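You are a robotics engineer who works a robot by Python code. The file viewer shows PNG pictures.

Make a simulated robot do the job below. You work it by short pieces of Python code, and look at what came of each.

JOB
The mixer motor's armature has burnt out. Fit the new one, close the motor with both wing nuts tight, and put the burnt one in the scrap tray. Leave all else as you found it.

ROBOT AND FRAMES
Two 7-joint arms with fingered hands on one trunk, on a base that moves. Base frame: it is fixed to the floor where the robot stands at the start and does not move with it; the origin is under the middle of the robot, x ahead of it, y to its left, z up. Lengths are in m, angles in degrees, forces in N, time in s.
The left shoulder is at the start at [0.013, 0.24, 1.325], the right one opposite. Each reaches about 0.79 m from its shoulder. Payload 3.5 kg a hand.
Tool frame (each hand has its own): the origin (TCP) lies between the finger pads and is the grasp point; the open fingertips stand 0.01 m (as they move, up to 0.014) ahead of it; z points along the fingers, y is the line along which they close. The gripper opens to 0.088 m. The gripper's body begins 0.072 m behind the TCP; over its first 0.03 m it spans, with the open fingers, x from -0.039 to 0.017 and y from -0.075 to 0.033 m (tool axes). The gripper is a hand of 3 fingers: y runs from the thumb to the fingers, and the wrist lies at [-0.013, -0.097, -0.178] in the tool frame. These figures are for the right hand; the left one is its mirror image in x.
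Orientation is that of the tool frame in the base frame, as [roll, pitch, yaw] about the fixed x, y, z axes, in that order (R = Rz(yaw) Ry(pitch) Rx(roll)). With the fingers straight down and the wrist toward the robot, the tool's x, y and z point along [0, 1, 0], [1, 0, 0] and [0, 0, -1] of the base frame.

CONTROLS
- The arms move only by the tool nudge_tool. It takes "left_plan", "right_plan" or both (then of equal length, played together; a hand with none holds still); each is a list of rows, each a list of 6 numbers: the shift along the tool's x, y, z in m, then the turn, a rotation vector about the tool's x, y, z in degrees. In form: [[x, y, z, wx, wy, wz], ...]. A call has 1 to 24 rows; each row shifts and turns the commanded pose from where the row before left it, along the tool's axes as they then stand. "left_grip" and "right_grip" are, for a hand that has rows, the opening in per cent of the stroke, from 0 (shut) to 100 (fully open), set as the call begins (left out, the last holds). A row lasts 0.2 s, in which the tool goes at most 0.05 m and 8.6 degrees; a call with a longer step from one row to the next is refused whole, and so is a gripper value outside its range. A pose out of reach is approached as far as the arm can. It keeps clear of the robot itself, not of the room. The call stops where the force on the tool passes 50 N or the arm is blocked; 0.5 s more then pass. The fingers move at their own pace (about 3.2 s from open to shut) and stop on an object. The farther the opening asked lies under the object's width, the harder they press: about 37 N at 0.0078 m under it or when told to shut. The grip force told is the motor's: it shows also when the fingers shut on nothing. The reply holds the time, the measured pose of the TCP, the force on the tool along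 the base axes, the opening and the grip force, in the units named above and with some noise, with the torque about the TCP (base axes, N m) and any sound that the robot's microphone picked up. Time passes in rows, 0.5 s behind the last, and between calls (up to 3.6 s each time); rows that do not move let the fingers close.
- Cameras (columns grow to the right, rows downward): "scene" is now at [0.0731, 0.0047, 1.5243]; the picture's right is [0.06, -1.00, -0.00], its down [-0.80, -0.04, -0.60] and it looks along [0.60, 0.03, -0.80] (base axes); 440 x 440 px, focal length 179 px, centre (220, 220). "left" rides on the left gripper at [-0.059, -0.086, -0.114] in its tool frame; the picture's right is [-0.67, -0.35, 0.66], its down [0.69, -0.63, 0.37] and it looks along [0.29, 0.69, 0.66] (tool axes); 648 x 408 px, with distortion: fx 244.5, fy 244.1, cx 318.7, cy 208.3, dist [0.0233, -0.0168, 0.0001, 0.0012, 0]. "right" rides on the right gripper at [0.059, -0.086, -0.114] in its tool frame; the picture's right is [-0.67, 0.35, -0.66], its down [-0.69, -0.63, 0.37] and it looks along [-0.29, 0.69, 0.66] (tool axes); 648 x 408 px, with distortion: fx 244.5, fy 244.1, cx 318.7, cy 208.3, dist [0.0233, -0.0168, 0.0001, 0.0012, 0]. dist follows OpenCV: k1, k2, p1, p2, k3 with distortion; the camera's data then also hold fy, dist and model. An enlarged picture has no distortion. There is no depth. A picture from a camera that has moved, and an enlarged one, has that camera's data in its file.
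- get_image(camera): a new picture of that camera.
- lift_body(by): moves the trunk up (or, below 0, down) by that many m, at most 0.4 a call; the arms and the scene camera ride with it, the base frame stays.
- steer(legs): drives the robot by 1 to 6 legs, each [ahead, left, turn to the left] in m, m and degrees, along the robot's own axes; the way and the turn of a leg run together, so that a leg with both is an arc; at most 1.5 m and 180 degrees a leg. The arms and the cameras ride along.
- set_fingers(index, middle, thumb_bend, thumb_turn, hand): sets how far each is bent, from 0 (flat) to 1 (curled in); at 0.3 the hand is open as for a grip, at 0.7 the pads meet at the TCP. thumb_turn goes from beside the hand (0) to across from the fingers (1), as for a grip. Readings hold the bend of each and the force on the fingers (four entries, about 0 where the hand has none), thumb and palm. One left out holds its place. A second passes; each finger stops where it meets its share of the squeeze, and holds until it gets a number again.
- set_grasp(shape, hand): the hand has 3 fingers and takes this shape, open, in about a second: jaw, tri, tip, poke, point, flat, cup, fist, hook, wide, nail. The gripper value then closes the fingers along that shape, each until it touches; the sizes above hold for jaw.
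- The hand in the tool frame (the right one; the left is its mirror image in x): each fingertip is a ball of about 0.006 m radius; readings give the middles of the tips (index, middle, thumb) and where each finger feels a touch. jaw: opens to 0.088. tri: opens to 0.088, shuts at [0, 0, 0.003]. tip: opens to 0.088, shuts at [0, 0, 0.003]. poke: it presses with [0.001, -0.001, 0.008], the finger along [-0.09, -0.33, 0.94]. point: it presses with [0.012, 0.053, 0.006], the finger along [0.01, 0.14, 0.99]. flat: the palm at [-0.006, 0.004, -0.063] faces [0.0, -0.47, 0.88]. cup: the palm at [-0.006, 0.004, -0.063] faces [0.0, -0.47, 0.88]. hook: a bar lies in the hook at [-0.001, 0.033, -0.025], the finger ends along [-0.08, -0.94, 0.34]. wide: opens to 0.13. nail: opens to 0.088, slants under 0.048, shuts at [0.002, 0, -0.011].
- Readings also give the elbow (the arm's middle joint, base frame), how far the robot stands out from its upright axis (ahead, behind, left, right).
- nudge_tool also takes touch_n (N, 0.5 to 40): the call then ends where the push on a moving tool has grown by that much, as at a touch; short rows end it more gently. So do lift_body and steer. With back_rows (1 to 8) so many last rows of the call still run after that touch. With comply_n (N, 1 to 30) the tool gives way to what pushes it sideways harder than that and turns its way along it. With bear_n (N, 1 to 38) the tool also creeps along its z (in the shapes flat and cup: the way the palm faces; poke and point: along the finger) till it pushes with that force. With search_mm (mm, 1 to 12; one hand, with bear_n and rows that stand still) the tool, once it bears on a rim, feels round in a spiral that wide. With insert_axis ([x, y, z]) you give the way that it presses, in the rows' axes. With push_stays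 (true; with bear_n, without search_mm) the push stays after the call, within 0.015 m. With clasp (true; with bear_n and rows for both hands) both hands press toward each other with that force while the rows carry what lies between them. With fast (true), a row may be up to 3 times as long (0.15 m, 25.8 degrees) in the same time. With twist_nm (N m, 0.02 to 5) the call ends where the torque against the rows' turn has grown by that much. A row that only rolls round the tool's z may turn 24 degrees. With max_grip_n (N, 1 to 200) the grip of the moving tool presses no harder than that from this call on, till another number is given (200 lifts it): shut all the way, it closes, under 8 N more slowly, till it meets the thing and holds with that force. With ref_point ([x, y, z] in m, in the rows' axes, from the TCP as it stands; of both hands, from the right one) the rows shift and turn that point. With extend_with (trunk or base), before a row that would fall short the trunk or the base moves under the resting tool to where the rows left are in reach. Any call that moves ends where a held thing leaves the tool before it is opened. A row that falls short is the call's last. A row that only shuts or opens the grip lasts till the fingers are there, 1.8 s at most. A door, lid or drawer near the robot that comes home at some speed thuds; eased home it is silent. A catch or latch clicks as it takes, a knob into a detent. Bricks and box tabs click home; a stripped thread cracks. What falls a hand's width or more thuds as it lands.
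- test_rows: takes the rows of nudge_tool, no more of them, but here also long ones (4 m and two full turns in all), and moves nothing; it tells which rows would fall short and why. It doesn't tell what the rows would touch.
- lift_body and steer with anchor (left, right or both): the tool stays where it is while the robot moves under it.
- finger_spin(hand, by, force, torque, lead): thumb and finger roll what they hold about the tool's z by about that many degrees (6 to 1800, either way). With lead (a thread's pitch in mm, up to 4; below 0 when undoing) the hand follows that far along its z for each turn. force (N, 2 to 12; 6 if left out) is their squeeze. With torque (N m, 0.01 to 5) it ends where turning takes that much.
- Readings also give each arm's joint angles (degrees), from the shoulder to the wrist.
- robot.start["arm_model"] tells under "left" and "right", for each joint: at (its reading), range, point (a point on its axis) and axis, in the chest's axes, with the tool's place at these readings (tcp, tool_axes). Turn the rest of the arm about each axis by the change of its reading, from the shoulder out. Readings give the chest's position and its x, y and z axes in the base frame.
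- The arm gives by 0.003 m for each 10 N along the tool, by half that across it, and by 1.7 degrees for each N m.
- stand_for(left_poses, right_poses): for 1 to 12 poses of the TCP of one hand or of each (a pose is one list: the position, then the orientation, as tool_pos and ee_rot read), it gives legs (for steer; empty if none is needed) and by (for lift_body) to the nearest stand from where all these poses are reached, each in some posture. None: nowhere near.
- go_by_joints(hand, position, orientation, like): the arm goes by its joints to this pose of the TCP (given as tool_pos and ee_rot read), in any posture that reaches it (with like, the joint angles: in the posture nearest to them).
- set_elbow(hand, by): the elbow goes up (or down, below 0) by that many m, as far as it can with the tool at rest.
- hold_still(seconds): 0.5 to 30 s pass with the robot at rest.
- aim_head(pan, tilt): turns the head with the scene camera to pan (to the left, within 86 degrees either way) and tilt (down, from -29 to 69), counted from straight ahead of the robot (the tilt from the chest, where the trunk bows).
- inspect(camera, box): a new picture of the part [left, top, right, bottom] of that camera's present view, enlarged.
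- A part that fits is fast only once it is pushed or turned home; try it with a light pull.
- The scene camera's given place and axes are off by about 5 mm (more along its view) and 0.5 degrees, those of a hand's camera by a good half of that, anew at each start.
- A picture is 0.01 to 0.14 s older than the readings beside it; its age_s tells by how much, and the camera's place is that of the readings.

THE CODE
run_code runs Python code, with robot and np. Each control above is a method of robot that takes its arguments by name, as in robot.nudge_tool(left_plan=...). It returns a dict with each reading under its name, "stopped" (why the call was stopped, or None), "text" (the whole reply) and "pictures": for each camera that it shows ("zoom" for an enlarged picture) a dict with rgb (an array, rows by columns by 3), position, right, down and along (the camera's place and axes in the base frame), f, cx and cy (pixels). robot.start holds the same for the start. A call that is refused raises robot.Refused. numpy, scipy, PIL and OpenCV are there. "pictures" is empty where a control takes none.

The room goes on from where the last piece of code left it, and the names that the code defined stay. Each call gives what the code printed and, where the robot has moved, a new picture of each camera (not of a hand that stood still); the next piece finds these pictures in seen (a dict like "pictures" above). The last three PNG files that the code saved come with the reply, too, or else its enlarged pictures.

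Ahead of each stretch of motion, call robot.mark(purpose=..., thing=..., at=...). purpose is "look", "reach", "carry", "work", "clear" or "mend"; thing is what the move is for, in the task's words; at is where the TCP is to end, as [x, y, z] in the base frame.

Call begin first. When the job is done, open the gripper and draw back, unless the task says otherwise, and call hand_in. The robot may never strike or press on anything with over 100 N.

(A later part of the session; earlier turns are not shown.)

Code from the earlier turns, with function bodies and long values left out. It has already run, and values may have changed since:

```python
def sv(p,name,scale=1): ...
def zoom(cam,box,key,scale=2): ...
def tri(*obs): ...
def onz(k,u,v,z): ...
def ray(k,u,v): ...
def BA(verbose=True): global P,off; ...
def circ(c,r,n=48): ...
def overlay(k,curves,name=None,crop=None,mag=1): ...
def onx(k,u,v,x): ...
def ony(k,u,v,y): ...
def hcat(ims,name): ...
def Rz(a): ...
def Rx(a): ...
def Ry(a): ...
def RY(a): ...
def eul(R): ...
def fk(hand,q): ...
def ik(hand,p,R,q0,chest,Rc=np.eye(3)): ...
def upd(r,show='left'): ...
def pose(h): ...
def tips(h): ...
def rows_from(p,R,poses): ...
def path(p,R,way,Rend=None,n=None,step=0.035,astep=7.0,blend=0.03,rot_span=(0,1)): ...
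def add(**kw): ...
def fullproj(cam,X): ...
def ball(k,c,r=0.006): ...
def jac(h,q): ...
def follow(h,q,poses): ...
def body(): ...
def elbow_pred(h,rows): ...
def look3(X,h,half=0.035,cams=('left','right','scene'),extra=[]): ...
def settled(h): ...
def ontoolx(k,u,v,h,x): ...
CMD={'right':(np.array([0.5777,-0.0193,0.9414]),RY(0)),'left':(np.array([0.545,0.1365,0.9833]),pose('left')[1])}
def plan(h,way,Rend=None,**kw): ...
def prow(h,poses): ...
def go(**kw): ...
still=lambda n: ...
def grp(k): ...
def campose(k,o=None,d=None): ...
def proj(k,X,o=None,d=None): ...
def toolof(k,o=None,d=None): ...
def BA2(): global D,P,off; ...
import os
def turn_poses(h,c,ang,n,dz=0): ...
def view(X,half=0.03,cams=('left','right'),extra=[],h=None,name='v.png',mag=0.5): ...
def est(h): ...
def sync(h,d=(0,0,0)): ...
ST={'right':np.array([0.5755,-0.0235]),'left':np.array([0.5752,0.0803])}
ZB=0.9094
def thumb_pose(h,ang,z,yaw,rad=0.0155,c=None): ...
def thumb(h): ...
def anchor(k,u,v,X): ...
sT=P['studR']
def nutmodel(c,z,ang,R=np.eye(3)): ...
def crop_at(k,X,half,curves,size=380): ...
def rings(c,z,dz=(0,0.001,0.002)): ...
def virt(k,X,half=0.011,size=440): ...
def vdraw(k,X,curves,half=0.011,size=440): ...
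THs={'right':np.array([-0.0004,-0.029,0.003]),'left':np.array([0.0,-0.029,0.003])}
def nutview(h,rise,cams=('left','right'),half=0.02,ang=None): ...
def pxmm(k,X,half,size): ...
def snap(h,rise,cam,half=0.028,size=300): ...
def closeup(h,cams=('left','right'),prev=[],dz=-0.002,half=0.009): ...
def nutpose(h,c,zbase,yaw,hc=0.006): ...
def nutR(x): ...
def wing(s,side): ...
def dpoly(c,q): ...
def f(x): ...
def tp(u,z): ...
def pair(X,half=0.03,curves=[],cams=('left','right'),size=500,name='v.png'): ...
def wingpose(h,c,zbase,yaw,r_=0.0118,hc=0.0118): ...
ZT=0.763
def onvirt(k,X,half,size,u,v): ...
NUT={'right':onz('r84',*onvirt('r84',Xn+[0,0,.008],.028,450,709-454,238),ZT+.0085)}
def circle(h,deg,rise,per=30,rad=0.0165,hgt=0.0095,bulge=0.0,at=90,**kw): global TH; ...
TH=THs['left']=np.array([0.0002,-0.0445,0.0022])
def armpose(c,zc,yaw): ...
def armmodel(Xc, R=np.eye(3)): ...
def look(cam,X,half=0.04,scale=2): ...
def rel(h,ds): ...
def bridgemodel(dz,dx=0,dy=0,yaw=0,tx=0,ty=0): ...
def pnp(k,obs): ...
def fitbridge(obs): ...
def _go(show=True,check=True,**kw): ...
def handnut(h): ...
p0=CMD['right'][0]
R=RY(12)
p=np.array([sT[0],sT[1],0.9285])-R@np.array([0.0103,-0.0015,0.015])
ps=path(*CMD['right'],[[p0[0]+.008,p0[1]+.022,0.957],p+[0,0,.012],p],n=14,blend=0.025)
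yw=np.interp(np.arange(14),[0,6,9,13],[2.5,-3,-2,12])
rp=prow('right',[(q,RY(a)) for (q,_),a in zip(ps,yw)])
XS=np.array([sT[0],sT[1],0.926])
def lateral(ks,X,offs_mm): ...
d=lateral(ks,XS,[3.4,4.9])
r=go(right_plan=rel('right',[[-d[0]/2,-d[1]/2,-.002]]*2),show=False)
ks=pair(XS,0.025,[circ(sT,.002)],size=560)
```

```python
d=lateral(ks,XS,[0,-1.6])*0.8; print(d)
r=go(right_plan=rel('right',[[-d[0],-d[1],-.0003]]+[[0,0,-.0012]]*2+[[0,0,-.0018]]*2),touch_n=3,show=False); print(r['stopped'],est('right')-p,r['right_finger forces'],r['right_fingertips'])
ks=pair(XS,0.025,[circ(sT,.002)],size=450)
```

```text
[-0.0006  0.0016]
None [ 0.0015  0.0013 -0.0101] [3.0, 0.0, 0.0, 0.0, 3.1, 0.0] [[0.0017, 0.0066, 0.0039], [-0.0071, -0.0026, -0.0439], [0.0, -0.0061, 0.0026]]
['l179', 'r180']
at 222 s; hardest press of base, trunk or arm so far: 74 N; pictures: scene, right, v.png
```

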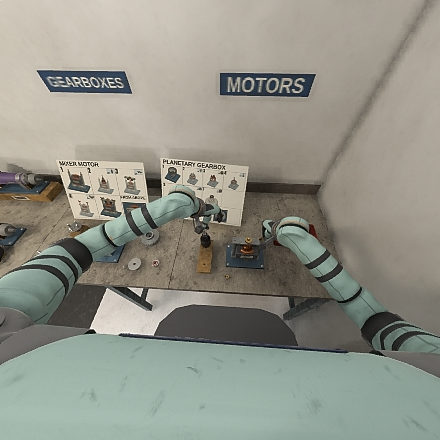

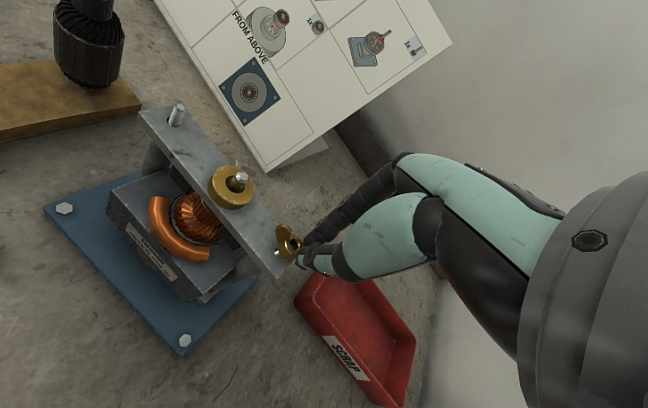

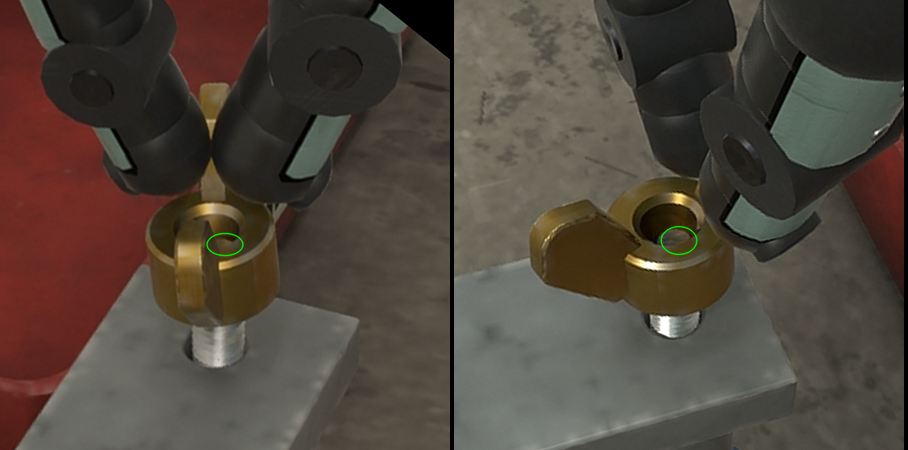

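```python
r=go(right_plan=rel('right',[[-.0004,-.0004,-.002],[0,0,-.0018],[0,0,-.0012],[0,0,-.0008]]),touch_n=3,show=False); print(r['stopped'],est('right')-p,r['right_force'],r['right_finger forces'],r['right_fingertips'])
k1=pair(XS,0.025,cams=('right',))[0]
if r['stopped']: CMD['right']=(est('right'),RY(12))
robot.mark(purpose='work',thing='right wing nut',at=[0.571,-0.033,0.928])
r=go(right_plan=prow('right',turn_poses('right',sT,-38,6,dz=-0.0003)),show=False); print(r['stopped'],r['right_force'],r['right_finger forces'],r['right_fingertips'])
ks=pair(XS,0.025); hcat([vdraw(k,XS-[0,0,.003],[],0.02,420) for k in [k1]+ks],'v.png')
```

```text
None [ 0.0003  0.0012 -0.0147] [0.5, -1.5, 2.2] [3.2, 0.0, 0.1, 0.1, 3.7, 0.0] [[0.0017, 0.0066, 0.0039], [-0.0071, -0.0026, -0.0439], [0.0, -0.0061, 0.0026]]
['r181']
None [3.3, 1.6, 3.5] [5.5, 0.0, 0.1, 0.0, 3.5, 0.0] [[0.0017, 0.0066, 0.0039], [-0.0071, -0.0026, -0.0439], [0.0, -0.0061, 0.0026]]
['l182', 'r183']
at 225 s; hardest press of base, trunk or arm so far: 74 N; pictures: scene, right, v.png
```

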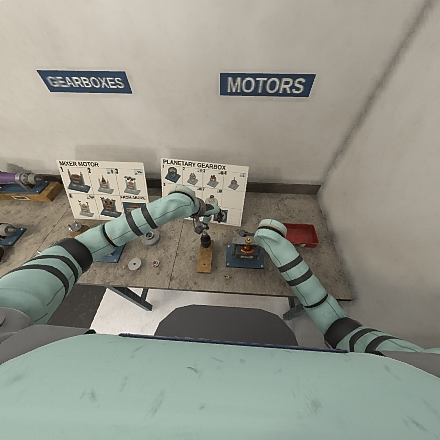

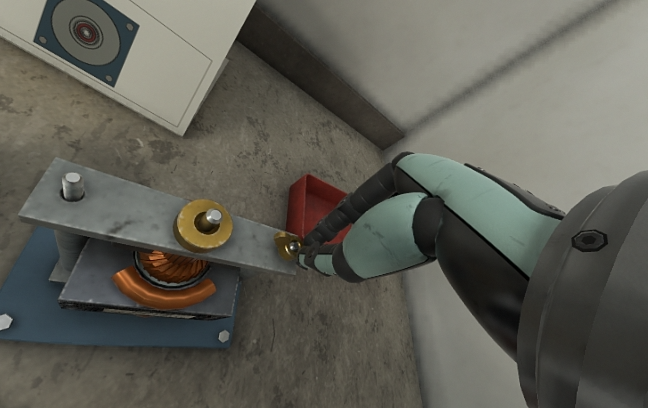

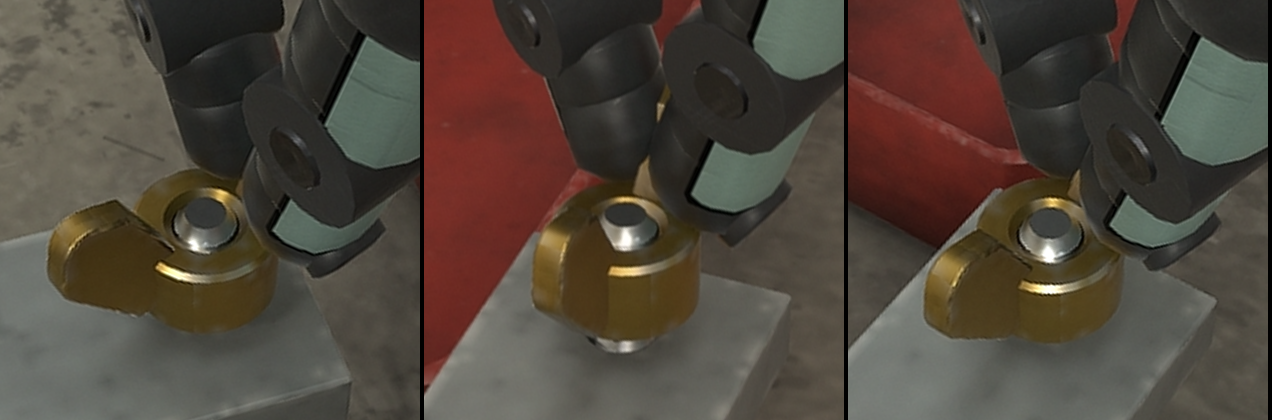

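```python
def ff(h,a,yaw,sgn,amp):
    # lead for the thumb's give where it pushes with its back
    th=(sgn*(a-yaw)+90)%360-90
    return amp*np.interp(th,[-40,-5,30,100,140,170],[0,.6,1,1,.5,0])
ANG={}
def spin(h,deg,rise,per=22.5,rad=0.0155,hgt=0.0105,amp=0.0045,**kw):
    global TH
    TH=THs[h]; p,R=CMD[h]; yaw=eul(R)[2]-90; sgn=np.sign(deg); n=int(np.ceil(abs(deg)/per-1e-6)); a0=ANG[h]
    def at(a):
        q,Q=thumb_pose(h,a,ZB+max(0,rise+0.001*(a-a0)/360)+hgt,yaw,rad); return q-Q[:,1]*ff(h,a,yaw,sgn,amp),Q
    e=p-at(a0)[0]; ps=[(at(a0+deg*i/n)[0]+e*max(0,1-i/2),at(a0)[1]) for i in range(1,n+1)]
    r=go(**{h+'_plan':prow(h,ps)},show=False,**kw); ANG[h]=a0+deg
    print('t',r['time_s'],r['stopped'],'cmd ang',ANG[h]%360,'F',r[h+'_force'],'thumbF',r[h+'_finger forces'][4],r[h+'_fingertips'][2],(r.get(h+'_touch') or [0,0,0])[2],'err',((est(h)-CMD[h][0])*1000).round(1)); thumb(h); return r
ST['right']=np.array([0.5752,-0.0233])
sync('right'); TH=THs['right']=np.array([-0.0003,-0.0280,0.0026])
p,R=thumb_pose('right',150,ZB+.004+.0105,-18,0.016)
r=go(right_plan=still(2)+plan('right',[p],R,n=5),right_grip=47,show=False); print(r['right_fingertips']); thumb('right')
k0=closeup('right',cams=('left',))
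ANG['right']=150; CMD['right']=(CMD['right'][0]+0.6*(est('right')-CMD['right'][0]),R)
r=spin('right',-340,0.0039)
ks=nutview('right',0.003,ang=140)
```

```text
[[-0.0001, 0.0254, 0.0034], [-0.0071, -0.003, -0.0405], [0.0004, -0.0278, 0.003]]
  thumb r 15.2 ang 148 height 13.4
['l184'] [16.6]
t 231.7 None cmd ang 170 F [0.5, 0.4, 0.6] thumbF 0.1 [-0.0002, -0.0274, 0.0027] 0 err [-0.2 -1.5 -1.5]
  thumb r 14.9 ang 176 height 12.0
['l185', 'r186']
at 232 s; hardest press of base, trunk or arm so far: 74 N; pictures: scene, right, v.png
```

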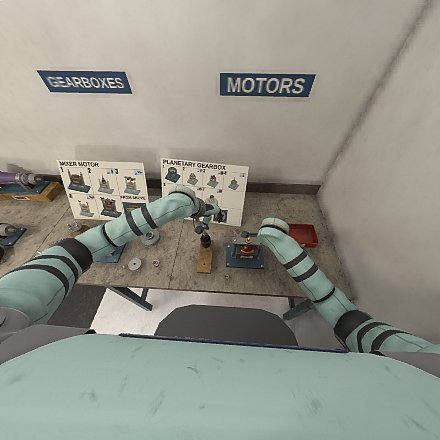

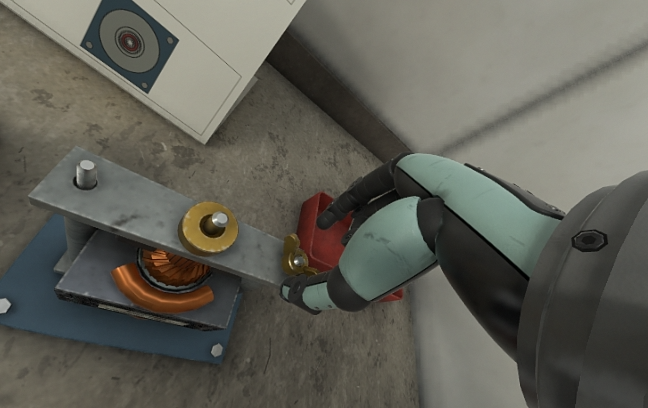

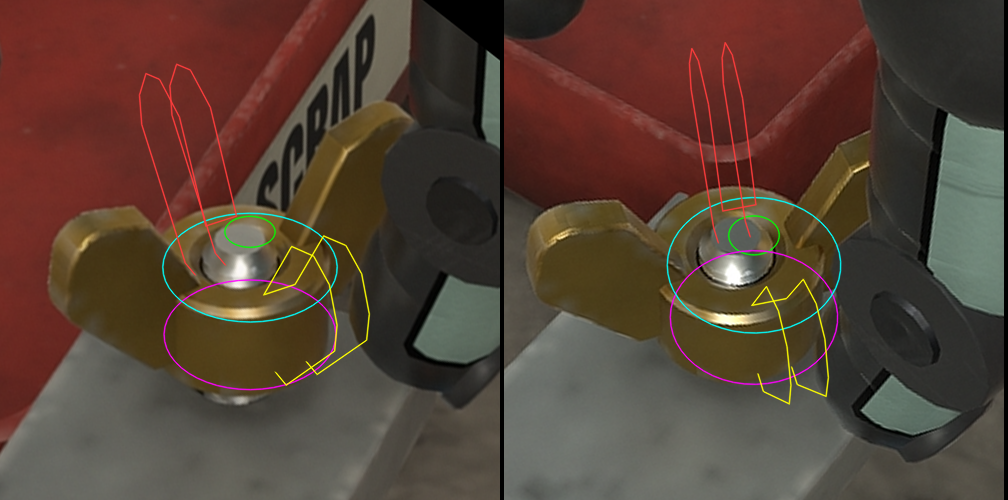

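```python
PUSH=[(212,.0158),(240,.0155),(268,.0155),(296,.0155),(324,.015),(352,.0142),(20+360,.0138),(42+360,.014)]
SWING=[(40,.025),(68,.029),(110,.025),(165,.018)]
def strokes(h,n,rise,hgt=0.0108,last_swing=True,**kw):
    global TH
    TH=THs[h]; yaw=eul(CMD[h][1])[2]-90; ps=[]
    for i in range(n):
        for j,(th,rr) in enumerate(PUSH+(SWING if (last_swing or i<n-1) else [])):
            ps.append(thumb_pose(h,yaw-th,ZB+max(0,rise-0.0005*(i+min(1,j/8)))+hgt,yaw,rr))
    r=go(**{h+'_plan':prow(h,ps)},show=False,**kw)
    print('t',r['time_s'],r['stopped'],'F',r[h+'_force'],'thumbF',r[h+'_finger forces'][4],r[h+'_fingertips'][2],'err',((est(h)-CMD[h][0])*1000).round(1)); thumb(h); return r
k1=closeup('right',cams=('left',))
CMD['right']=(CMD['right'][0]+0.5*(est('right')-CMD['right'][0]),CMD['right'][1])
r=strokes('right',2,0.0034)
ks=closeup('right',cams=('left',),prev=k0+k1,dz=-0.003,half=0.016)
```

```text
['l187'] [16.6]
t 237.0 None F [0.8, 0.2, 0.0] thumbF 0.1 [-0.0002, -0.0269, 0.0027] err [ 2.2 -0.  -0.9]
  thumb r 14.7 ang 177 height 12.3
['l184', 'l187', 'l188'] [9.3, 9.3, 9.3]
at 237 s; hardest press of base, trunk or arm so far: 74 N; pictures: scene, v.png
```

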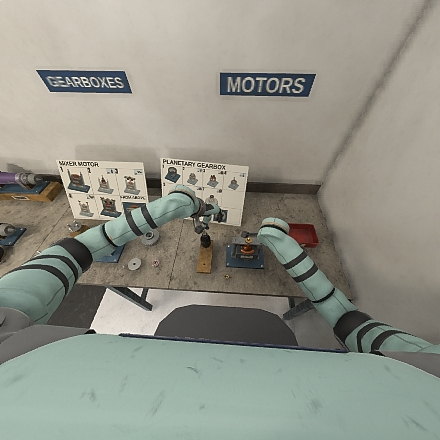

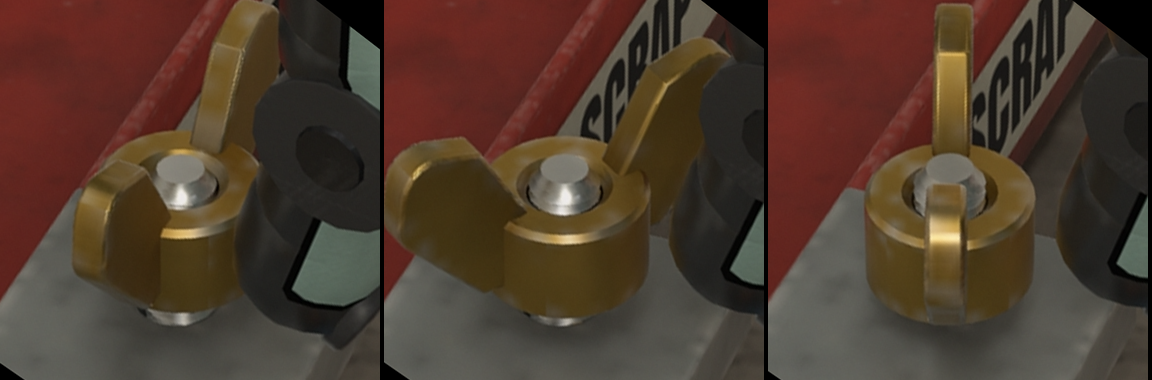

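```python
r=strokes('right',2,0.0025)
r=strokes('right',2,0.0015,hgt=0.011)
k2=closeup('right',cams=('left','right'),prev=ks,dz=-0.003,half=0.016)
```

```text
t 242.3 None F [-0.1, 0.7, -0.5] thumbF 0.0 [-0.0002, -0.0269, 0.0027] err [-1.3  1.3 -0.1]
  thumb r 18.3 ang 174 height 12.3
t 247.5 None F [0.2, -0.9, -0.5] thumbF 0.0 [-0.0021, -0.0263, 0.0021] err [-1.   0.8 -2.4]
  thumb r 18.0 ang 182 height 9.8
['l188', 'l189', 'r190'] [9.3, 9.3, 7.8]
at 247 s; hardest press of base, trunk or arm so far: 74 N; pictures: scene, right, v.png
```

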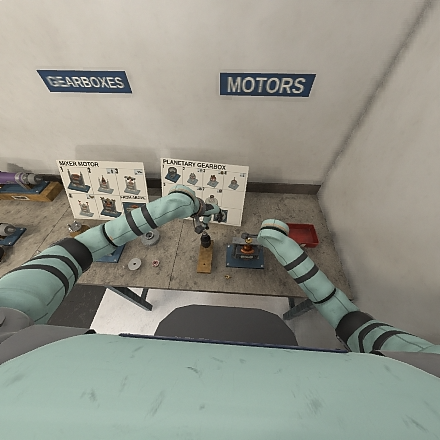

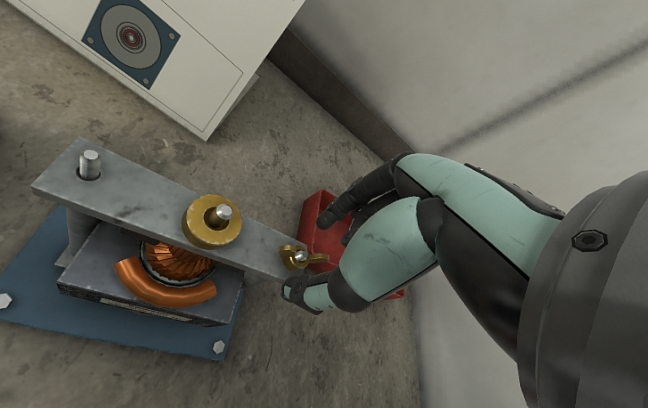

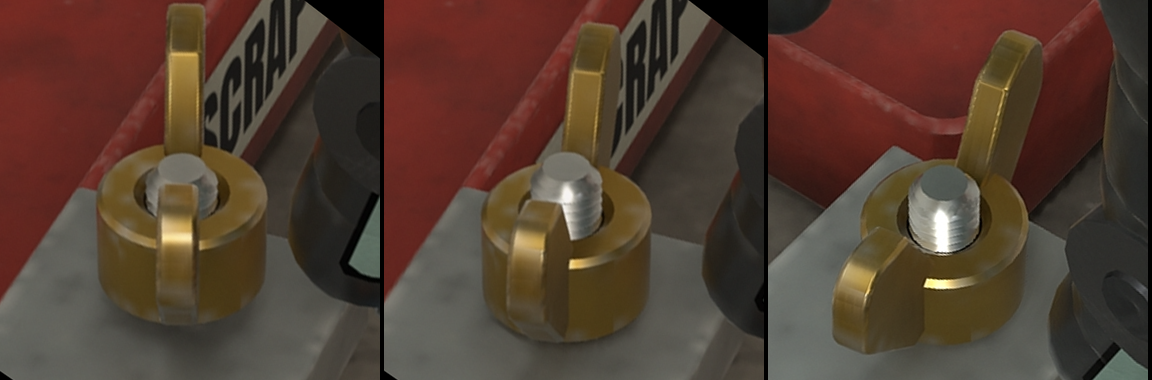

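```python
CMD['right']=(CMD['right'][0]+0.6*(est('right')-CMD['right'][0]),CMD['right'][1]); ANG['right']=177
r=spin('right',-180,0.0006,per=20,rad=0.015,hgt=0.011,amp=0.002,touch_n=8)
r=spin('right',-50,0.0001,per=17,rad=0.015,hgt=0.011,amp=0.002,touch_n=8)
k2=closeup('right',cams=('left','right'),prev=k2[:1],dz=-0.003,half=0.016)
```

```text
t 249.9 None cmd ang 357 F [-2.2, 2.3, -0.7] thumbF 2.3 [0.0018, -0.0248, 0.0023] [-0.0029, -0.025, -0.0003] err [-0.8  3.  -1.5]
  thumb r 17.5 ang 11 height 10.0
t 251.7 None cmd ang 307 F [4.7, 4.4, 1.0] thumbF 6.5 [0.0019, -0.0238, 0.002] [-0.0001, -0.0309, -0.0003] err [ 0.4  2.7 -0.6]
  thumb r 14.6 ang 327 height 11.0
['l189', 'l191', 'r192'] [9.3, 9.3, 6.4]
at 252 s; hardest press of base, trunk or arm so far: 74 N; pictures: scene, right, v.png
```

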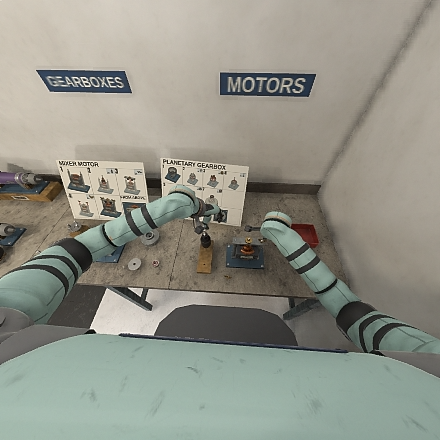

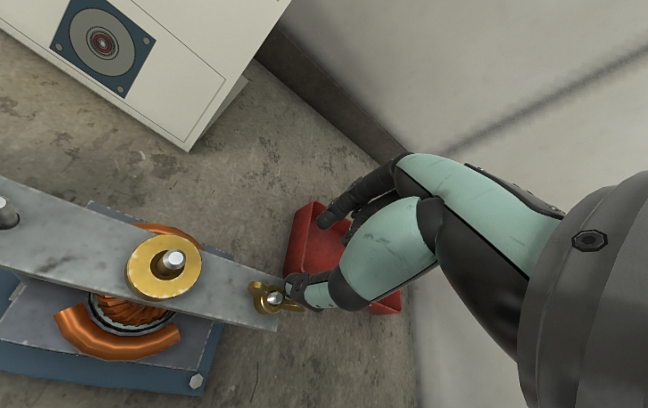

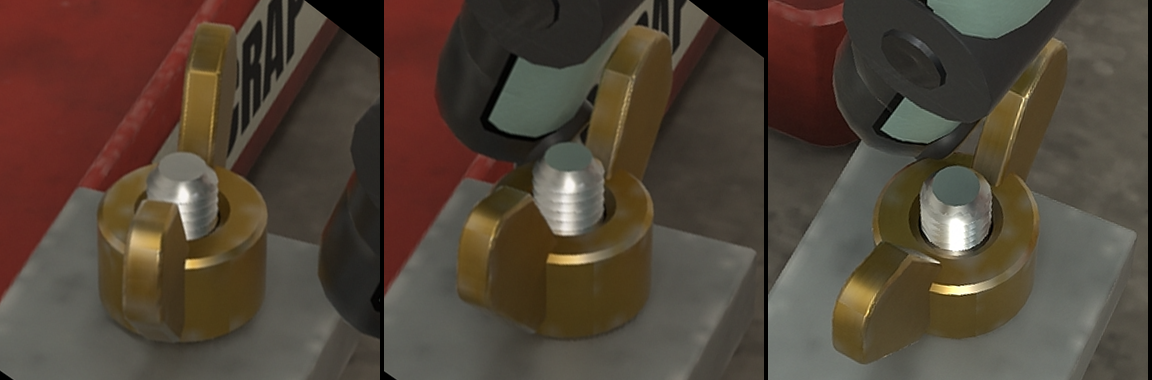

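```python
sync('right',(-.0006,-.0006,0)); TH=THs['right']
p,R=wingpose('right',ST['right'],ZB,-3,r_=0.0122,hc=0.012)
way=[thumb_pose('right',a,ZB+.012,yw,rr)[0] for a,rr,yw in[(-45,.025,-17),(-88,.031,-12)]]+[p]
r=go(right_plan=plan('right',way,R,n=8,blend=0.008),show=False); print(est('right')-p,r['right_finger forces'])
d=p-est('right')
r=go(right_plan=rel('right',[0.7*d])+still(6),right_grip=0,max_grip_n=12,show=False); print(r['right_mean force'],r['right_finger forces'],r['right_fingertips'])
XN=np.array([sT[0],sT[1],0.919]); kA=pair(XN,0.022,nutmodel(sT,ZB,90)[2:],size=420)
```

```text
[-0.001   0.     -0.0021] [0.0, 0.1, 0.0, 0.0, 0.1, 0.1]
[0.23, 0.03, 0.38] [2.0, 0.1, 0.1, 0.0, 0.0, 0.0] [[0.0013, 0.0053, 0.0036], [-0.0071, -0.003, -0.0405], [0.0006, -0.0115, 0.0023]]
['l193', 'r194']
at 256 s; hardest press of base, trunk or arm so far: 74 N; pictures: scene, right, v.png
```

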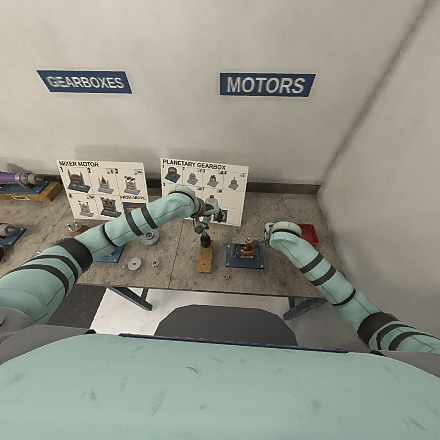

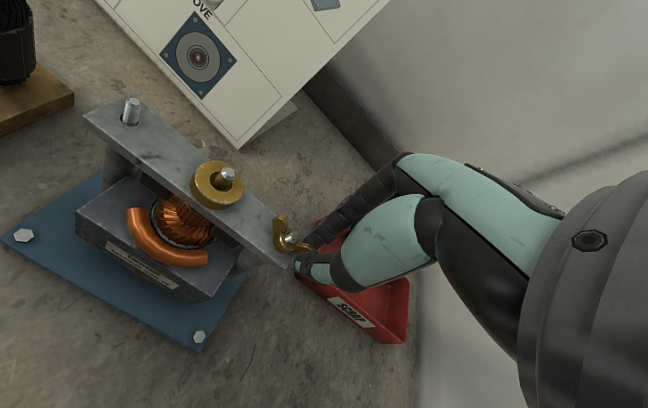

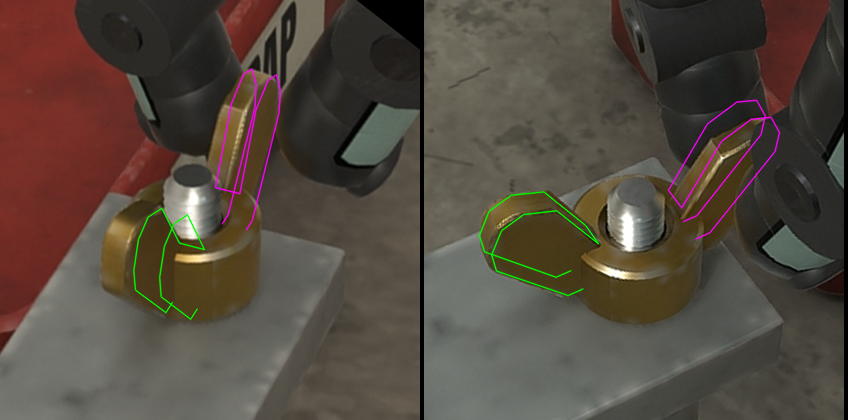

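```python
def arc(h,ang,n,yawfrac=0.6):
    p,R=CMD[h]; c=np.array([*ST[h],p[2]]); return prow(h,[(c+Rz(a)@(p-c),Rz(a*yawfrac)@R) for a in np.linspace(0,ang,n+1)[1:]])
r=go(right_plan=still(2)+arc('right',-35,8),touch_n=14,show=False); print(r['stopped'],r['right_force'],r['right_torque'],r['right_finger forces'],r['right_fingertips'],r['right_ee_rot'])
kB=pair(XN,0.022,nutmodel(sT,ZB,80)[2:],size=420)
```

```text
None [7.4, 0.9, -3.1] [-0.04, -0.01, 0.01] [13.0, 0.0, 0.0, 0.0, 6.6, 0.1] [[0.0005, 0.0057, 0.0034], [-0.007, -0.0019, -0.049], [-0.0003, -0.0053, 0.0014]] [-179.7, -0.4, 66.0]
['l195', 'r196']
at 259 s; hardest press of base, trunk or arm so far: 74 N; pictures: scene, right, v.png
```

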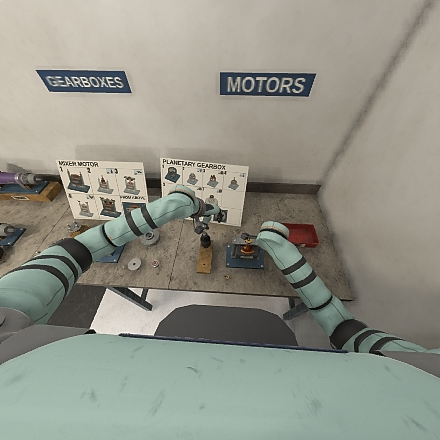

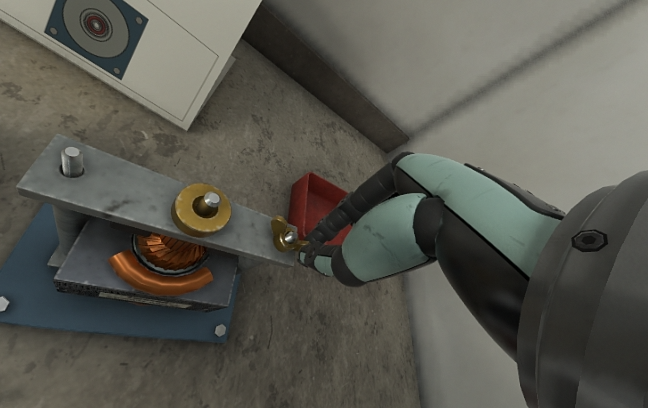

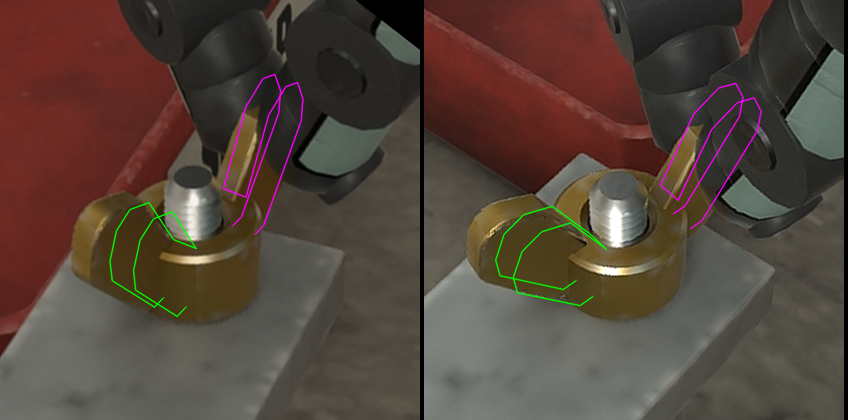

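```python
print(est('right')-CMD['right'][0])
rows=arc('right',-18,5,0.3)
for w in rows[:3]: w[2]+=0.0006
r=go(right_plan=rows+still(2),touch_n=10,show=False); print(r['stopped'],r['right_force'],r.get('right_mean force'),r['right_torque'],r['right_finger forces'],r['right_fingertips'],r['right_ee_rot'],est('right')-CMD['right'][0])
kC=pair(XN,0.022,nutmodel(sT,ZB,64)[2:],size=420)
```

```text
[ 0.0014 -0.0026 -0.0006]
None [8.2, -4.5, 0.3] [8.86, -4.38, 0.19] [-0.01, -0.05, -0.02] [14.7, 0.0, 0.0, 0.0, 5.4, 0.1] [[0.001, 0.0075, 0.0049], [-0.007, -0.0019, -0.049], [-0.0001, -0.0038, 0.0013]] [-179.7, -0.2, 60.5] [ 0.0028 -0.0032  0.    ]
['l197', 'r198']
at 260 s; hardest press of base, trunk or arm so far: 74 N; pictures: scene, right, v.png
```

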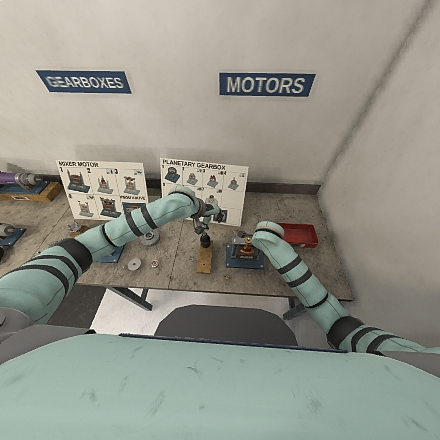

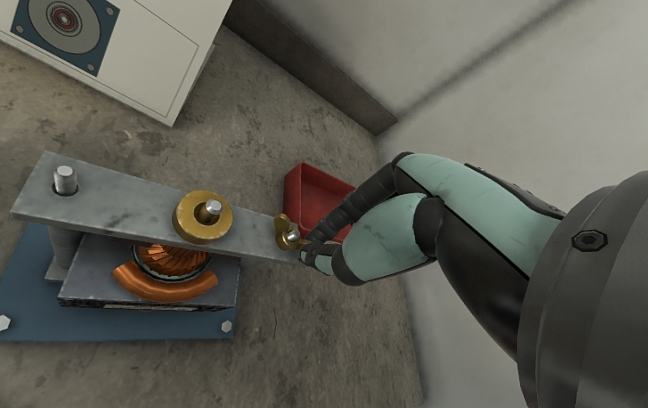

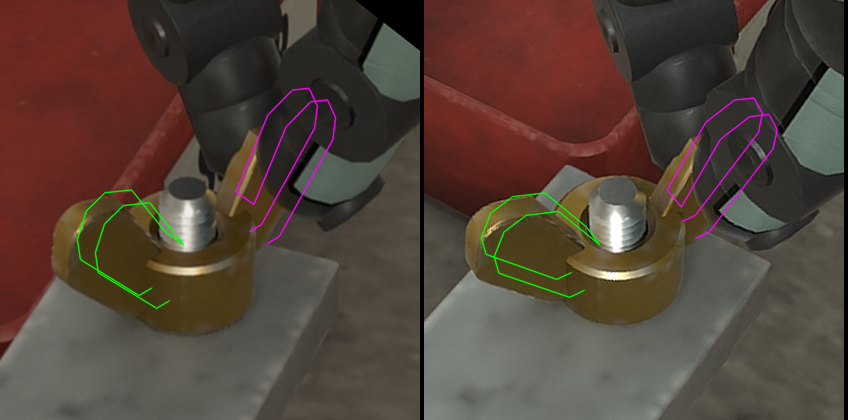

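```python
r=go(right_plan=[[0,-0.001,0,0,0,0]]*4+still(2),touch_n=10,right_grip=0,max_grip_n=18,show=False); print(r['stopped'],r['right_force'],r.get('right_mean force'),r['right_finger forces'],r['right_fingertips'],est('right')-CMD['right'][0])
kD=pair(XN,0.022,size=420); hcat([vdraw(k,XN,[],0.02,380) for k in(kA[0],kB[0],kC[0],kD[0])],'v.png')
```

```text
None [10.5, -6.1, 1.1] [10.48, -5.5, 0.14] [21.3, 0.0, 0.0, 0.0, 9.3, 0.0] [[0.001, 0.0075, 0.0049], [-0.007, -0.0019, -0.049], [0.0013, -0.0031, 0.0008]] [ 0.0035 -0.0043 -0.0004]
['l199', 'r200']
at 262 s; hardest press of base, trunk or arm so far: 74 N; pictures: scene, v.png
```

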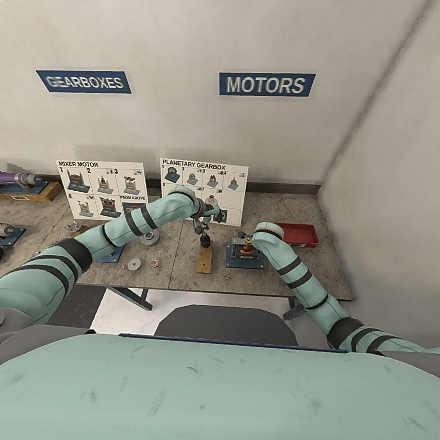

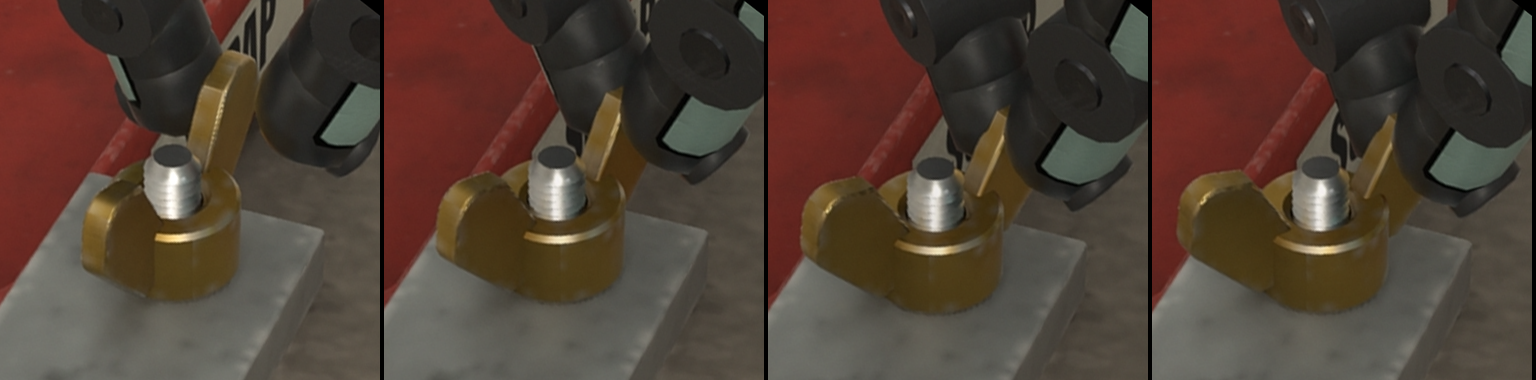

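```python
robot.mark(purpose='clear',thing='right wing nut',at=[0.55,-0.08,0.985])
r=go(right_plan=[[-0.0005,0.002,0,0,0,0]]*3,right_grip=30,show=False); print(r['right_force'],r['right_finger forces'],r['right_opening'])
kE=pair(XN,0.022,nutmodel(sT,ZB,80)[2:],size=420)
```

```text
[0.9, -0.8, 0.6] [0.1, 0.1, 0.0, 0.0, 0.1, 0.1] 0.02
['l201', 'r202']
at 263 s; hardest press of base, trunk or arm so far: 74 N; pictures: scene, right, v.png
```

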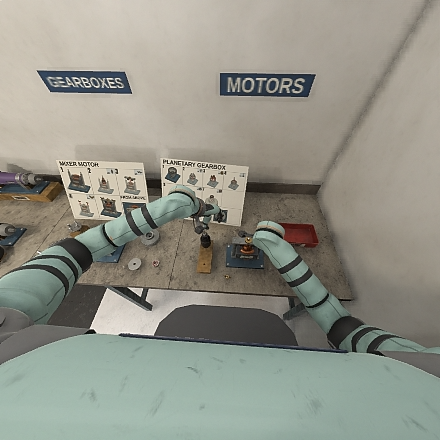

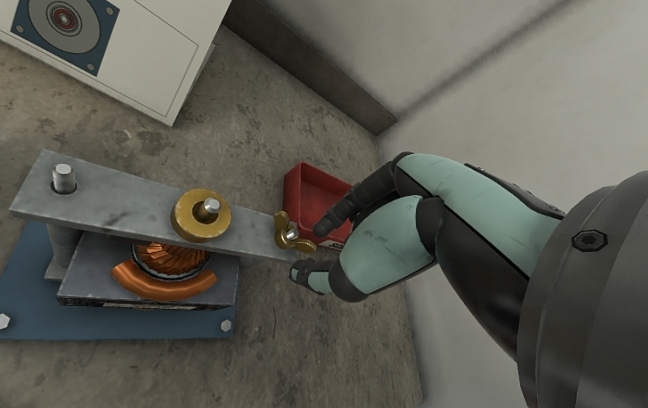

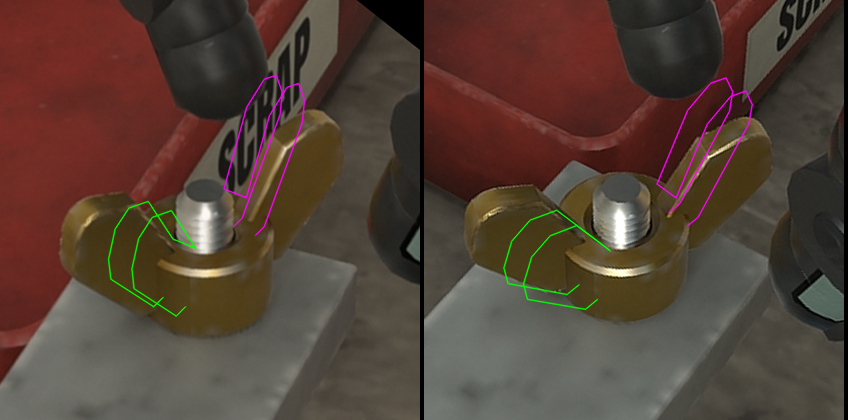

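```python
Xn=np.array([*NUT['left'][:2],ZT]); k=look('left',Xn,0.035); os.remove(k+'.png'); k2=look('scene',Xn,0.035); os.remove(k2+'.png')
hcat([vdraw(q,Xn+[0,0,.008],nutmodel(Xn,ZT,82),0.025,380) for q in(k,k2)],'a.png')
cN=NUT['left'][:2]; p,R=wingpose('left',cN,ZT,-8,r_=0.012,hc=0.0115)
robot.mark(purpose='reach',thing='left wing nut',at=[float(v) for v in p])
upd(robot.set_grasp(shape='tip',hand='left'),None)
sync('left'); sync('right'); p0=CMD['right'][0]
rp=plan('right',[[p0[0],p0[1],0.965],[0.55,-0.086,0.985]],RY(1),n=9,rot_span=(0.25,1),blend=0.02); print(elbow_pred('right',rp)[0][:,1].min())
lp=plan('left',[[p[0],p[1],0.985],p+[0,0,.004]],R,n=15,rot_span=(0.15,0.75),blend=0.03)
r=go(right_plan=rp+still(9),left_plan=still(3)+lp,left_grip=22,show=False); body(); print(r['stopped'],est('left')-p,r['left_fingertips'])
ks=pair(np.array([*cN,ZT+.01]),0.025,nutmodel(cN,ZT,82),cams=('left','scene'),size=420)
```

```text
-0.2809047446105779
Traceback (most recent call last):
  File "code115", line 10, in <module>
    r=go(right_plan=rp+still(9),left_plan=still(3)+lp,left_grip=22,show=False); body(); print(r['stopped'],est('left')-p,r['left_fingertips'])
  File "code21", line 9, in go
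    r=_go(**kw)
  File "code99", line 5, in _go
    assert e[:,1].min()>-0.278,('elbow',e[:,1].min())
           ^^^^^^^^^^^^^^^^^^^
AssertionError: ('elbow', np.float64(-0.2809047446105779))
at 265 s; hardest press of base, trunk or arm so far: 74 N; pictures: scene, right, left, a.png
```

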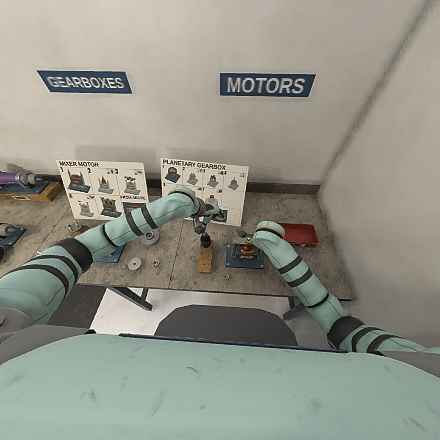

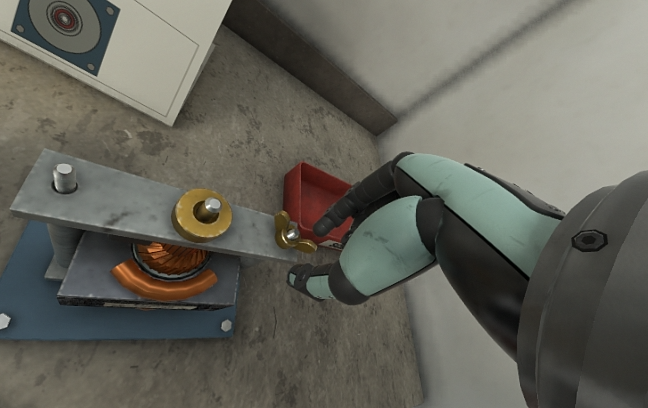

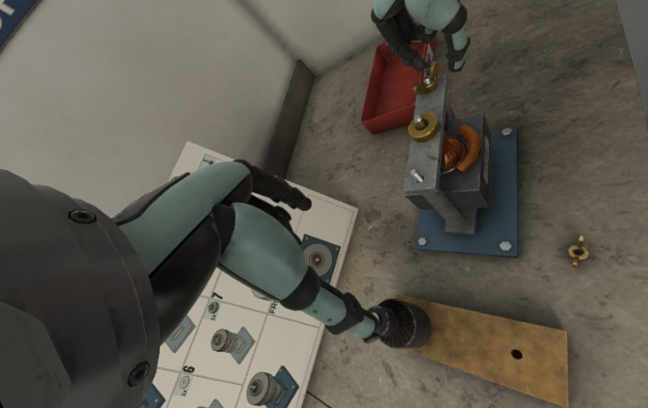

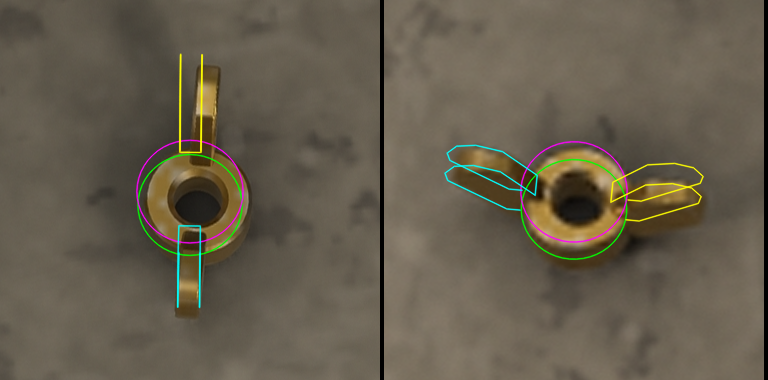

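```python
cN=np.array([0.4750,0.1047]); p,R=wingpose('left',cN,ZT,-11,r_=0.012,hc=0.0115)
rp=plan('right',[[p0[0],p0[1],0.965],[0.553,-0.076,0.99]],RY(0),n=9,rot_span=(0.25,1),blend=0.02); print(elbow_pred('right',rp)[0][:,1].min())
lp=plan('left',[[p[0],p[1],0.985],p+[0,0,.004]],R,n=15,rot_span=(0.15,0.75),blend=0.03)
r=go(right_plan=rp+still(9),left_plan=still(3)+lp,left_grip=22,show=False); body(); print(r['stopped'],est('left')-p,r['left_fingertips'])
ks=pair(np.array([*cN,ZT+.01]),0.025,nutmodel(cN,ZT,78),cams=('left','scene'),size=420)
```

```text
-0.2686093707712817
  elbows [0.2551, -0.2726, 1.0747] [0.2644, 0.3942, 1.0468] base [0.1484, 0.1095, 0.0] right edge y -0.347 chest [0.121, 0.1077, 1.3235]
None [-0.0007 -0.003   0.006 ] [[0.0003, 0.0148, 0.0031], [0.0069, -0.0031, -0.0398], [-0.0004, -0.0156, 0.0037]]
['l205', 's206']
at 272 s; hardest press of base, trunk or arm so far: 74 N; pictures: scene, right, left, v.png
```

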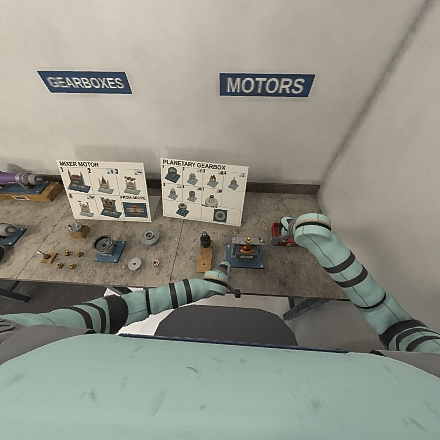

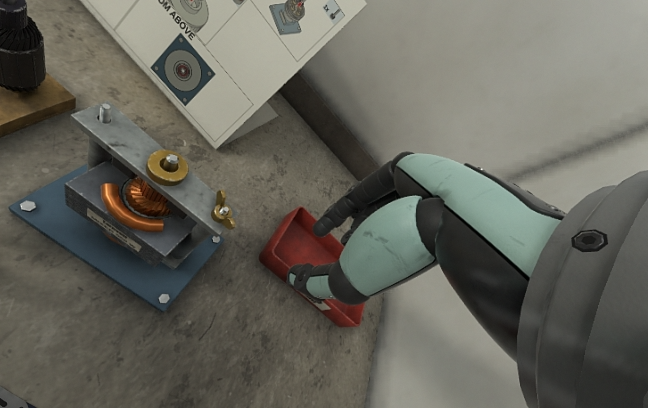

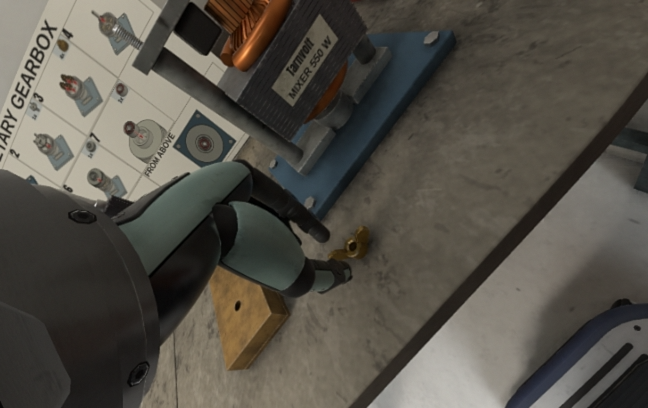

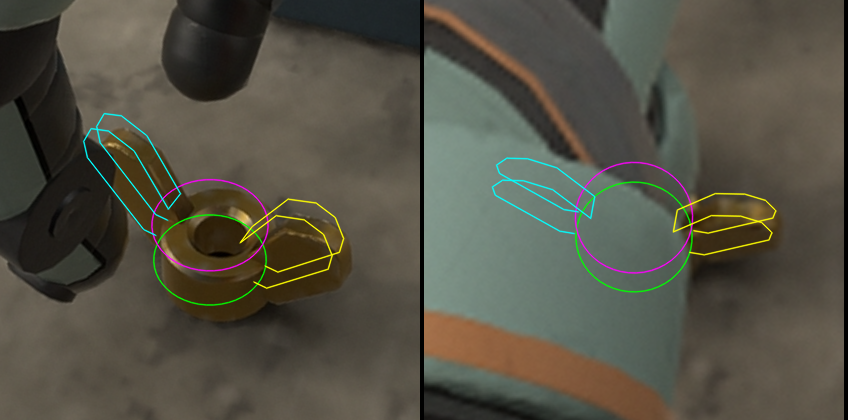

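```python
p,R = wingpose('left',cN,ZT,-11,r_=0.012,hc=0.0115)
print(est('left')-p, CMD['left'][0]-p, tips('left'))
X=np.array([cN[0],cN[1],ZT+0.01])
ks=pair(X,0.03,nutmodel(cN,ZT,78),cams=('left','scene'))
print(PUSH,SWING,THs)
```

```text
[-0.0007 -0.003   0.006 ] [-0.    -0.     0.004] [[0.4917 0.1113 0.7806]
 [0.4753 0.1212 0.8235]
 [0.4617 0.1162 0.78  ]]
['l207', 's208']
[(212, 0.0158), (240, 0.0155), (268, 0.0155), (296, 0.0155), (324, 0.015), (352, 0.0142), (380, 0.0138), (402, 0.014)] [(40, 0.025), (68, 0.029), (110, 0.025), (165, 0.018)] {'right': array([-0.0003, -0.028 ,  0.0026]), 'left': array([ 0.0003, -0.0448,  0.0021])}
at 272 s; hardest press of base, trunk or arm so far: 74 N; pictures: v.png
```

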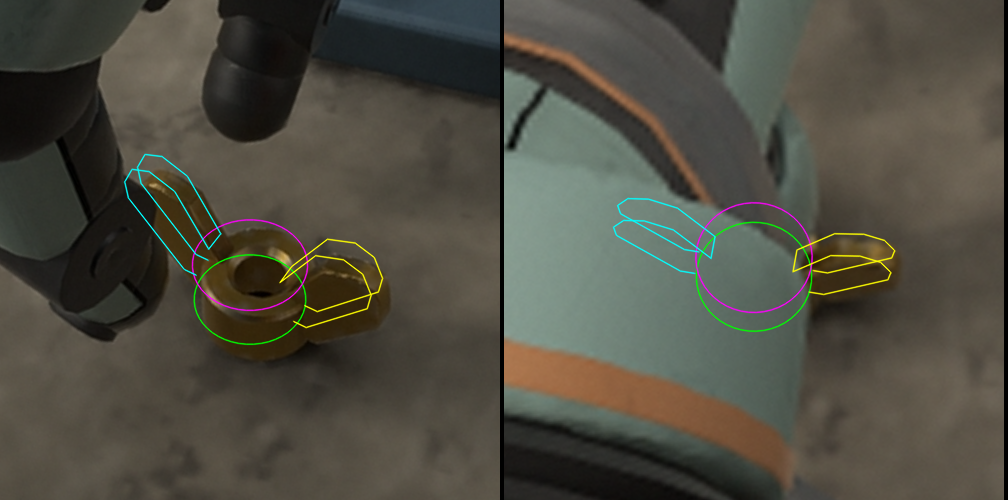

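```python
robot.mark(purpose='reach',thing='left wing nut',at=(CMD['left'][0]+[0,0.0017,-0.0065]).tolist())
r=go(left_plan=rel('left',[(0,0.0012,-0.004),(0,0.0005,-0.0025)]),show=False)
print(r['stopped'],r['left_force'],est('left')-p,tips('left'))
ks=pair(X,0.03,nutmodel(cN,ZT,78),cams=('left','scene'))
```

```text
None [0.7, 0.0, 1.5] [-0.0005 -0.0015 -0.0025] [[0.4929 0.1121 0.7719]
 [0.4765 0.122  0.8148]
 [0.4629 0.1169 0.7713]]
['l209', 's210']
at 273 s; hardest press of base, trunk or arm so far: 74 N; pictures: scene, left, v.png
```

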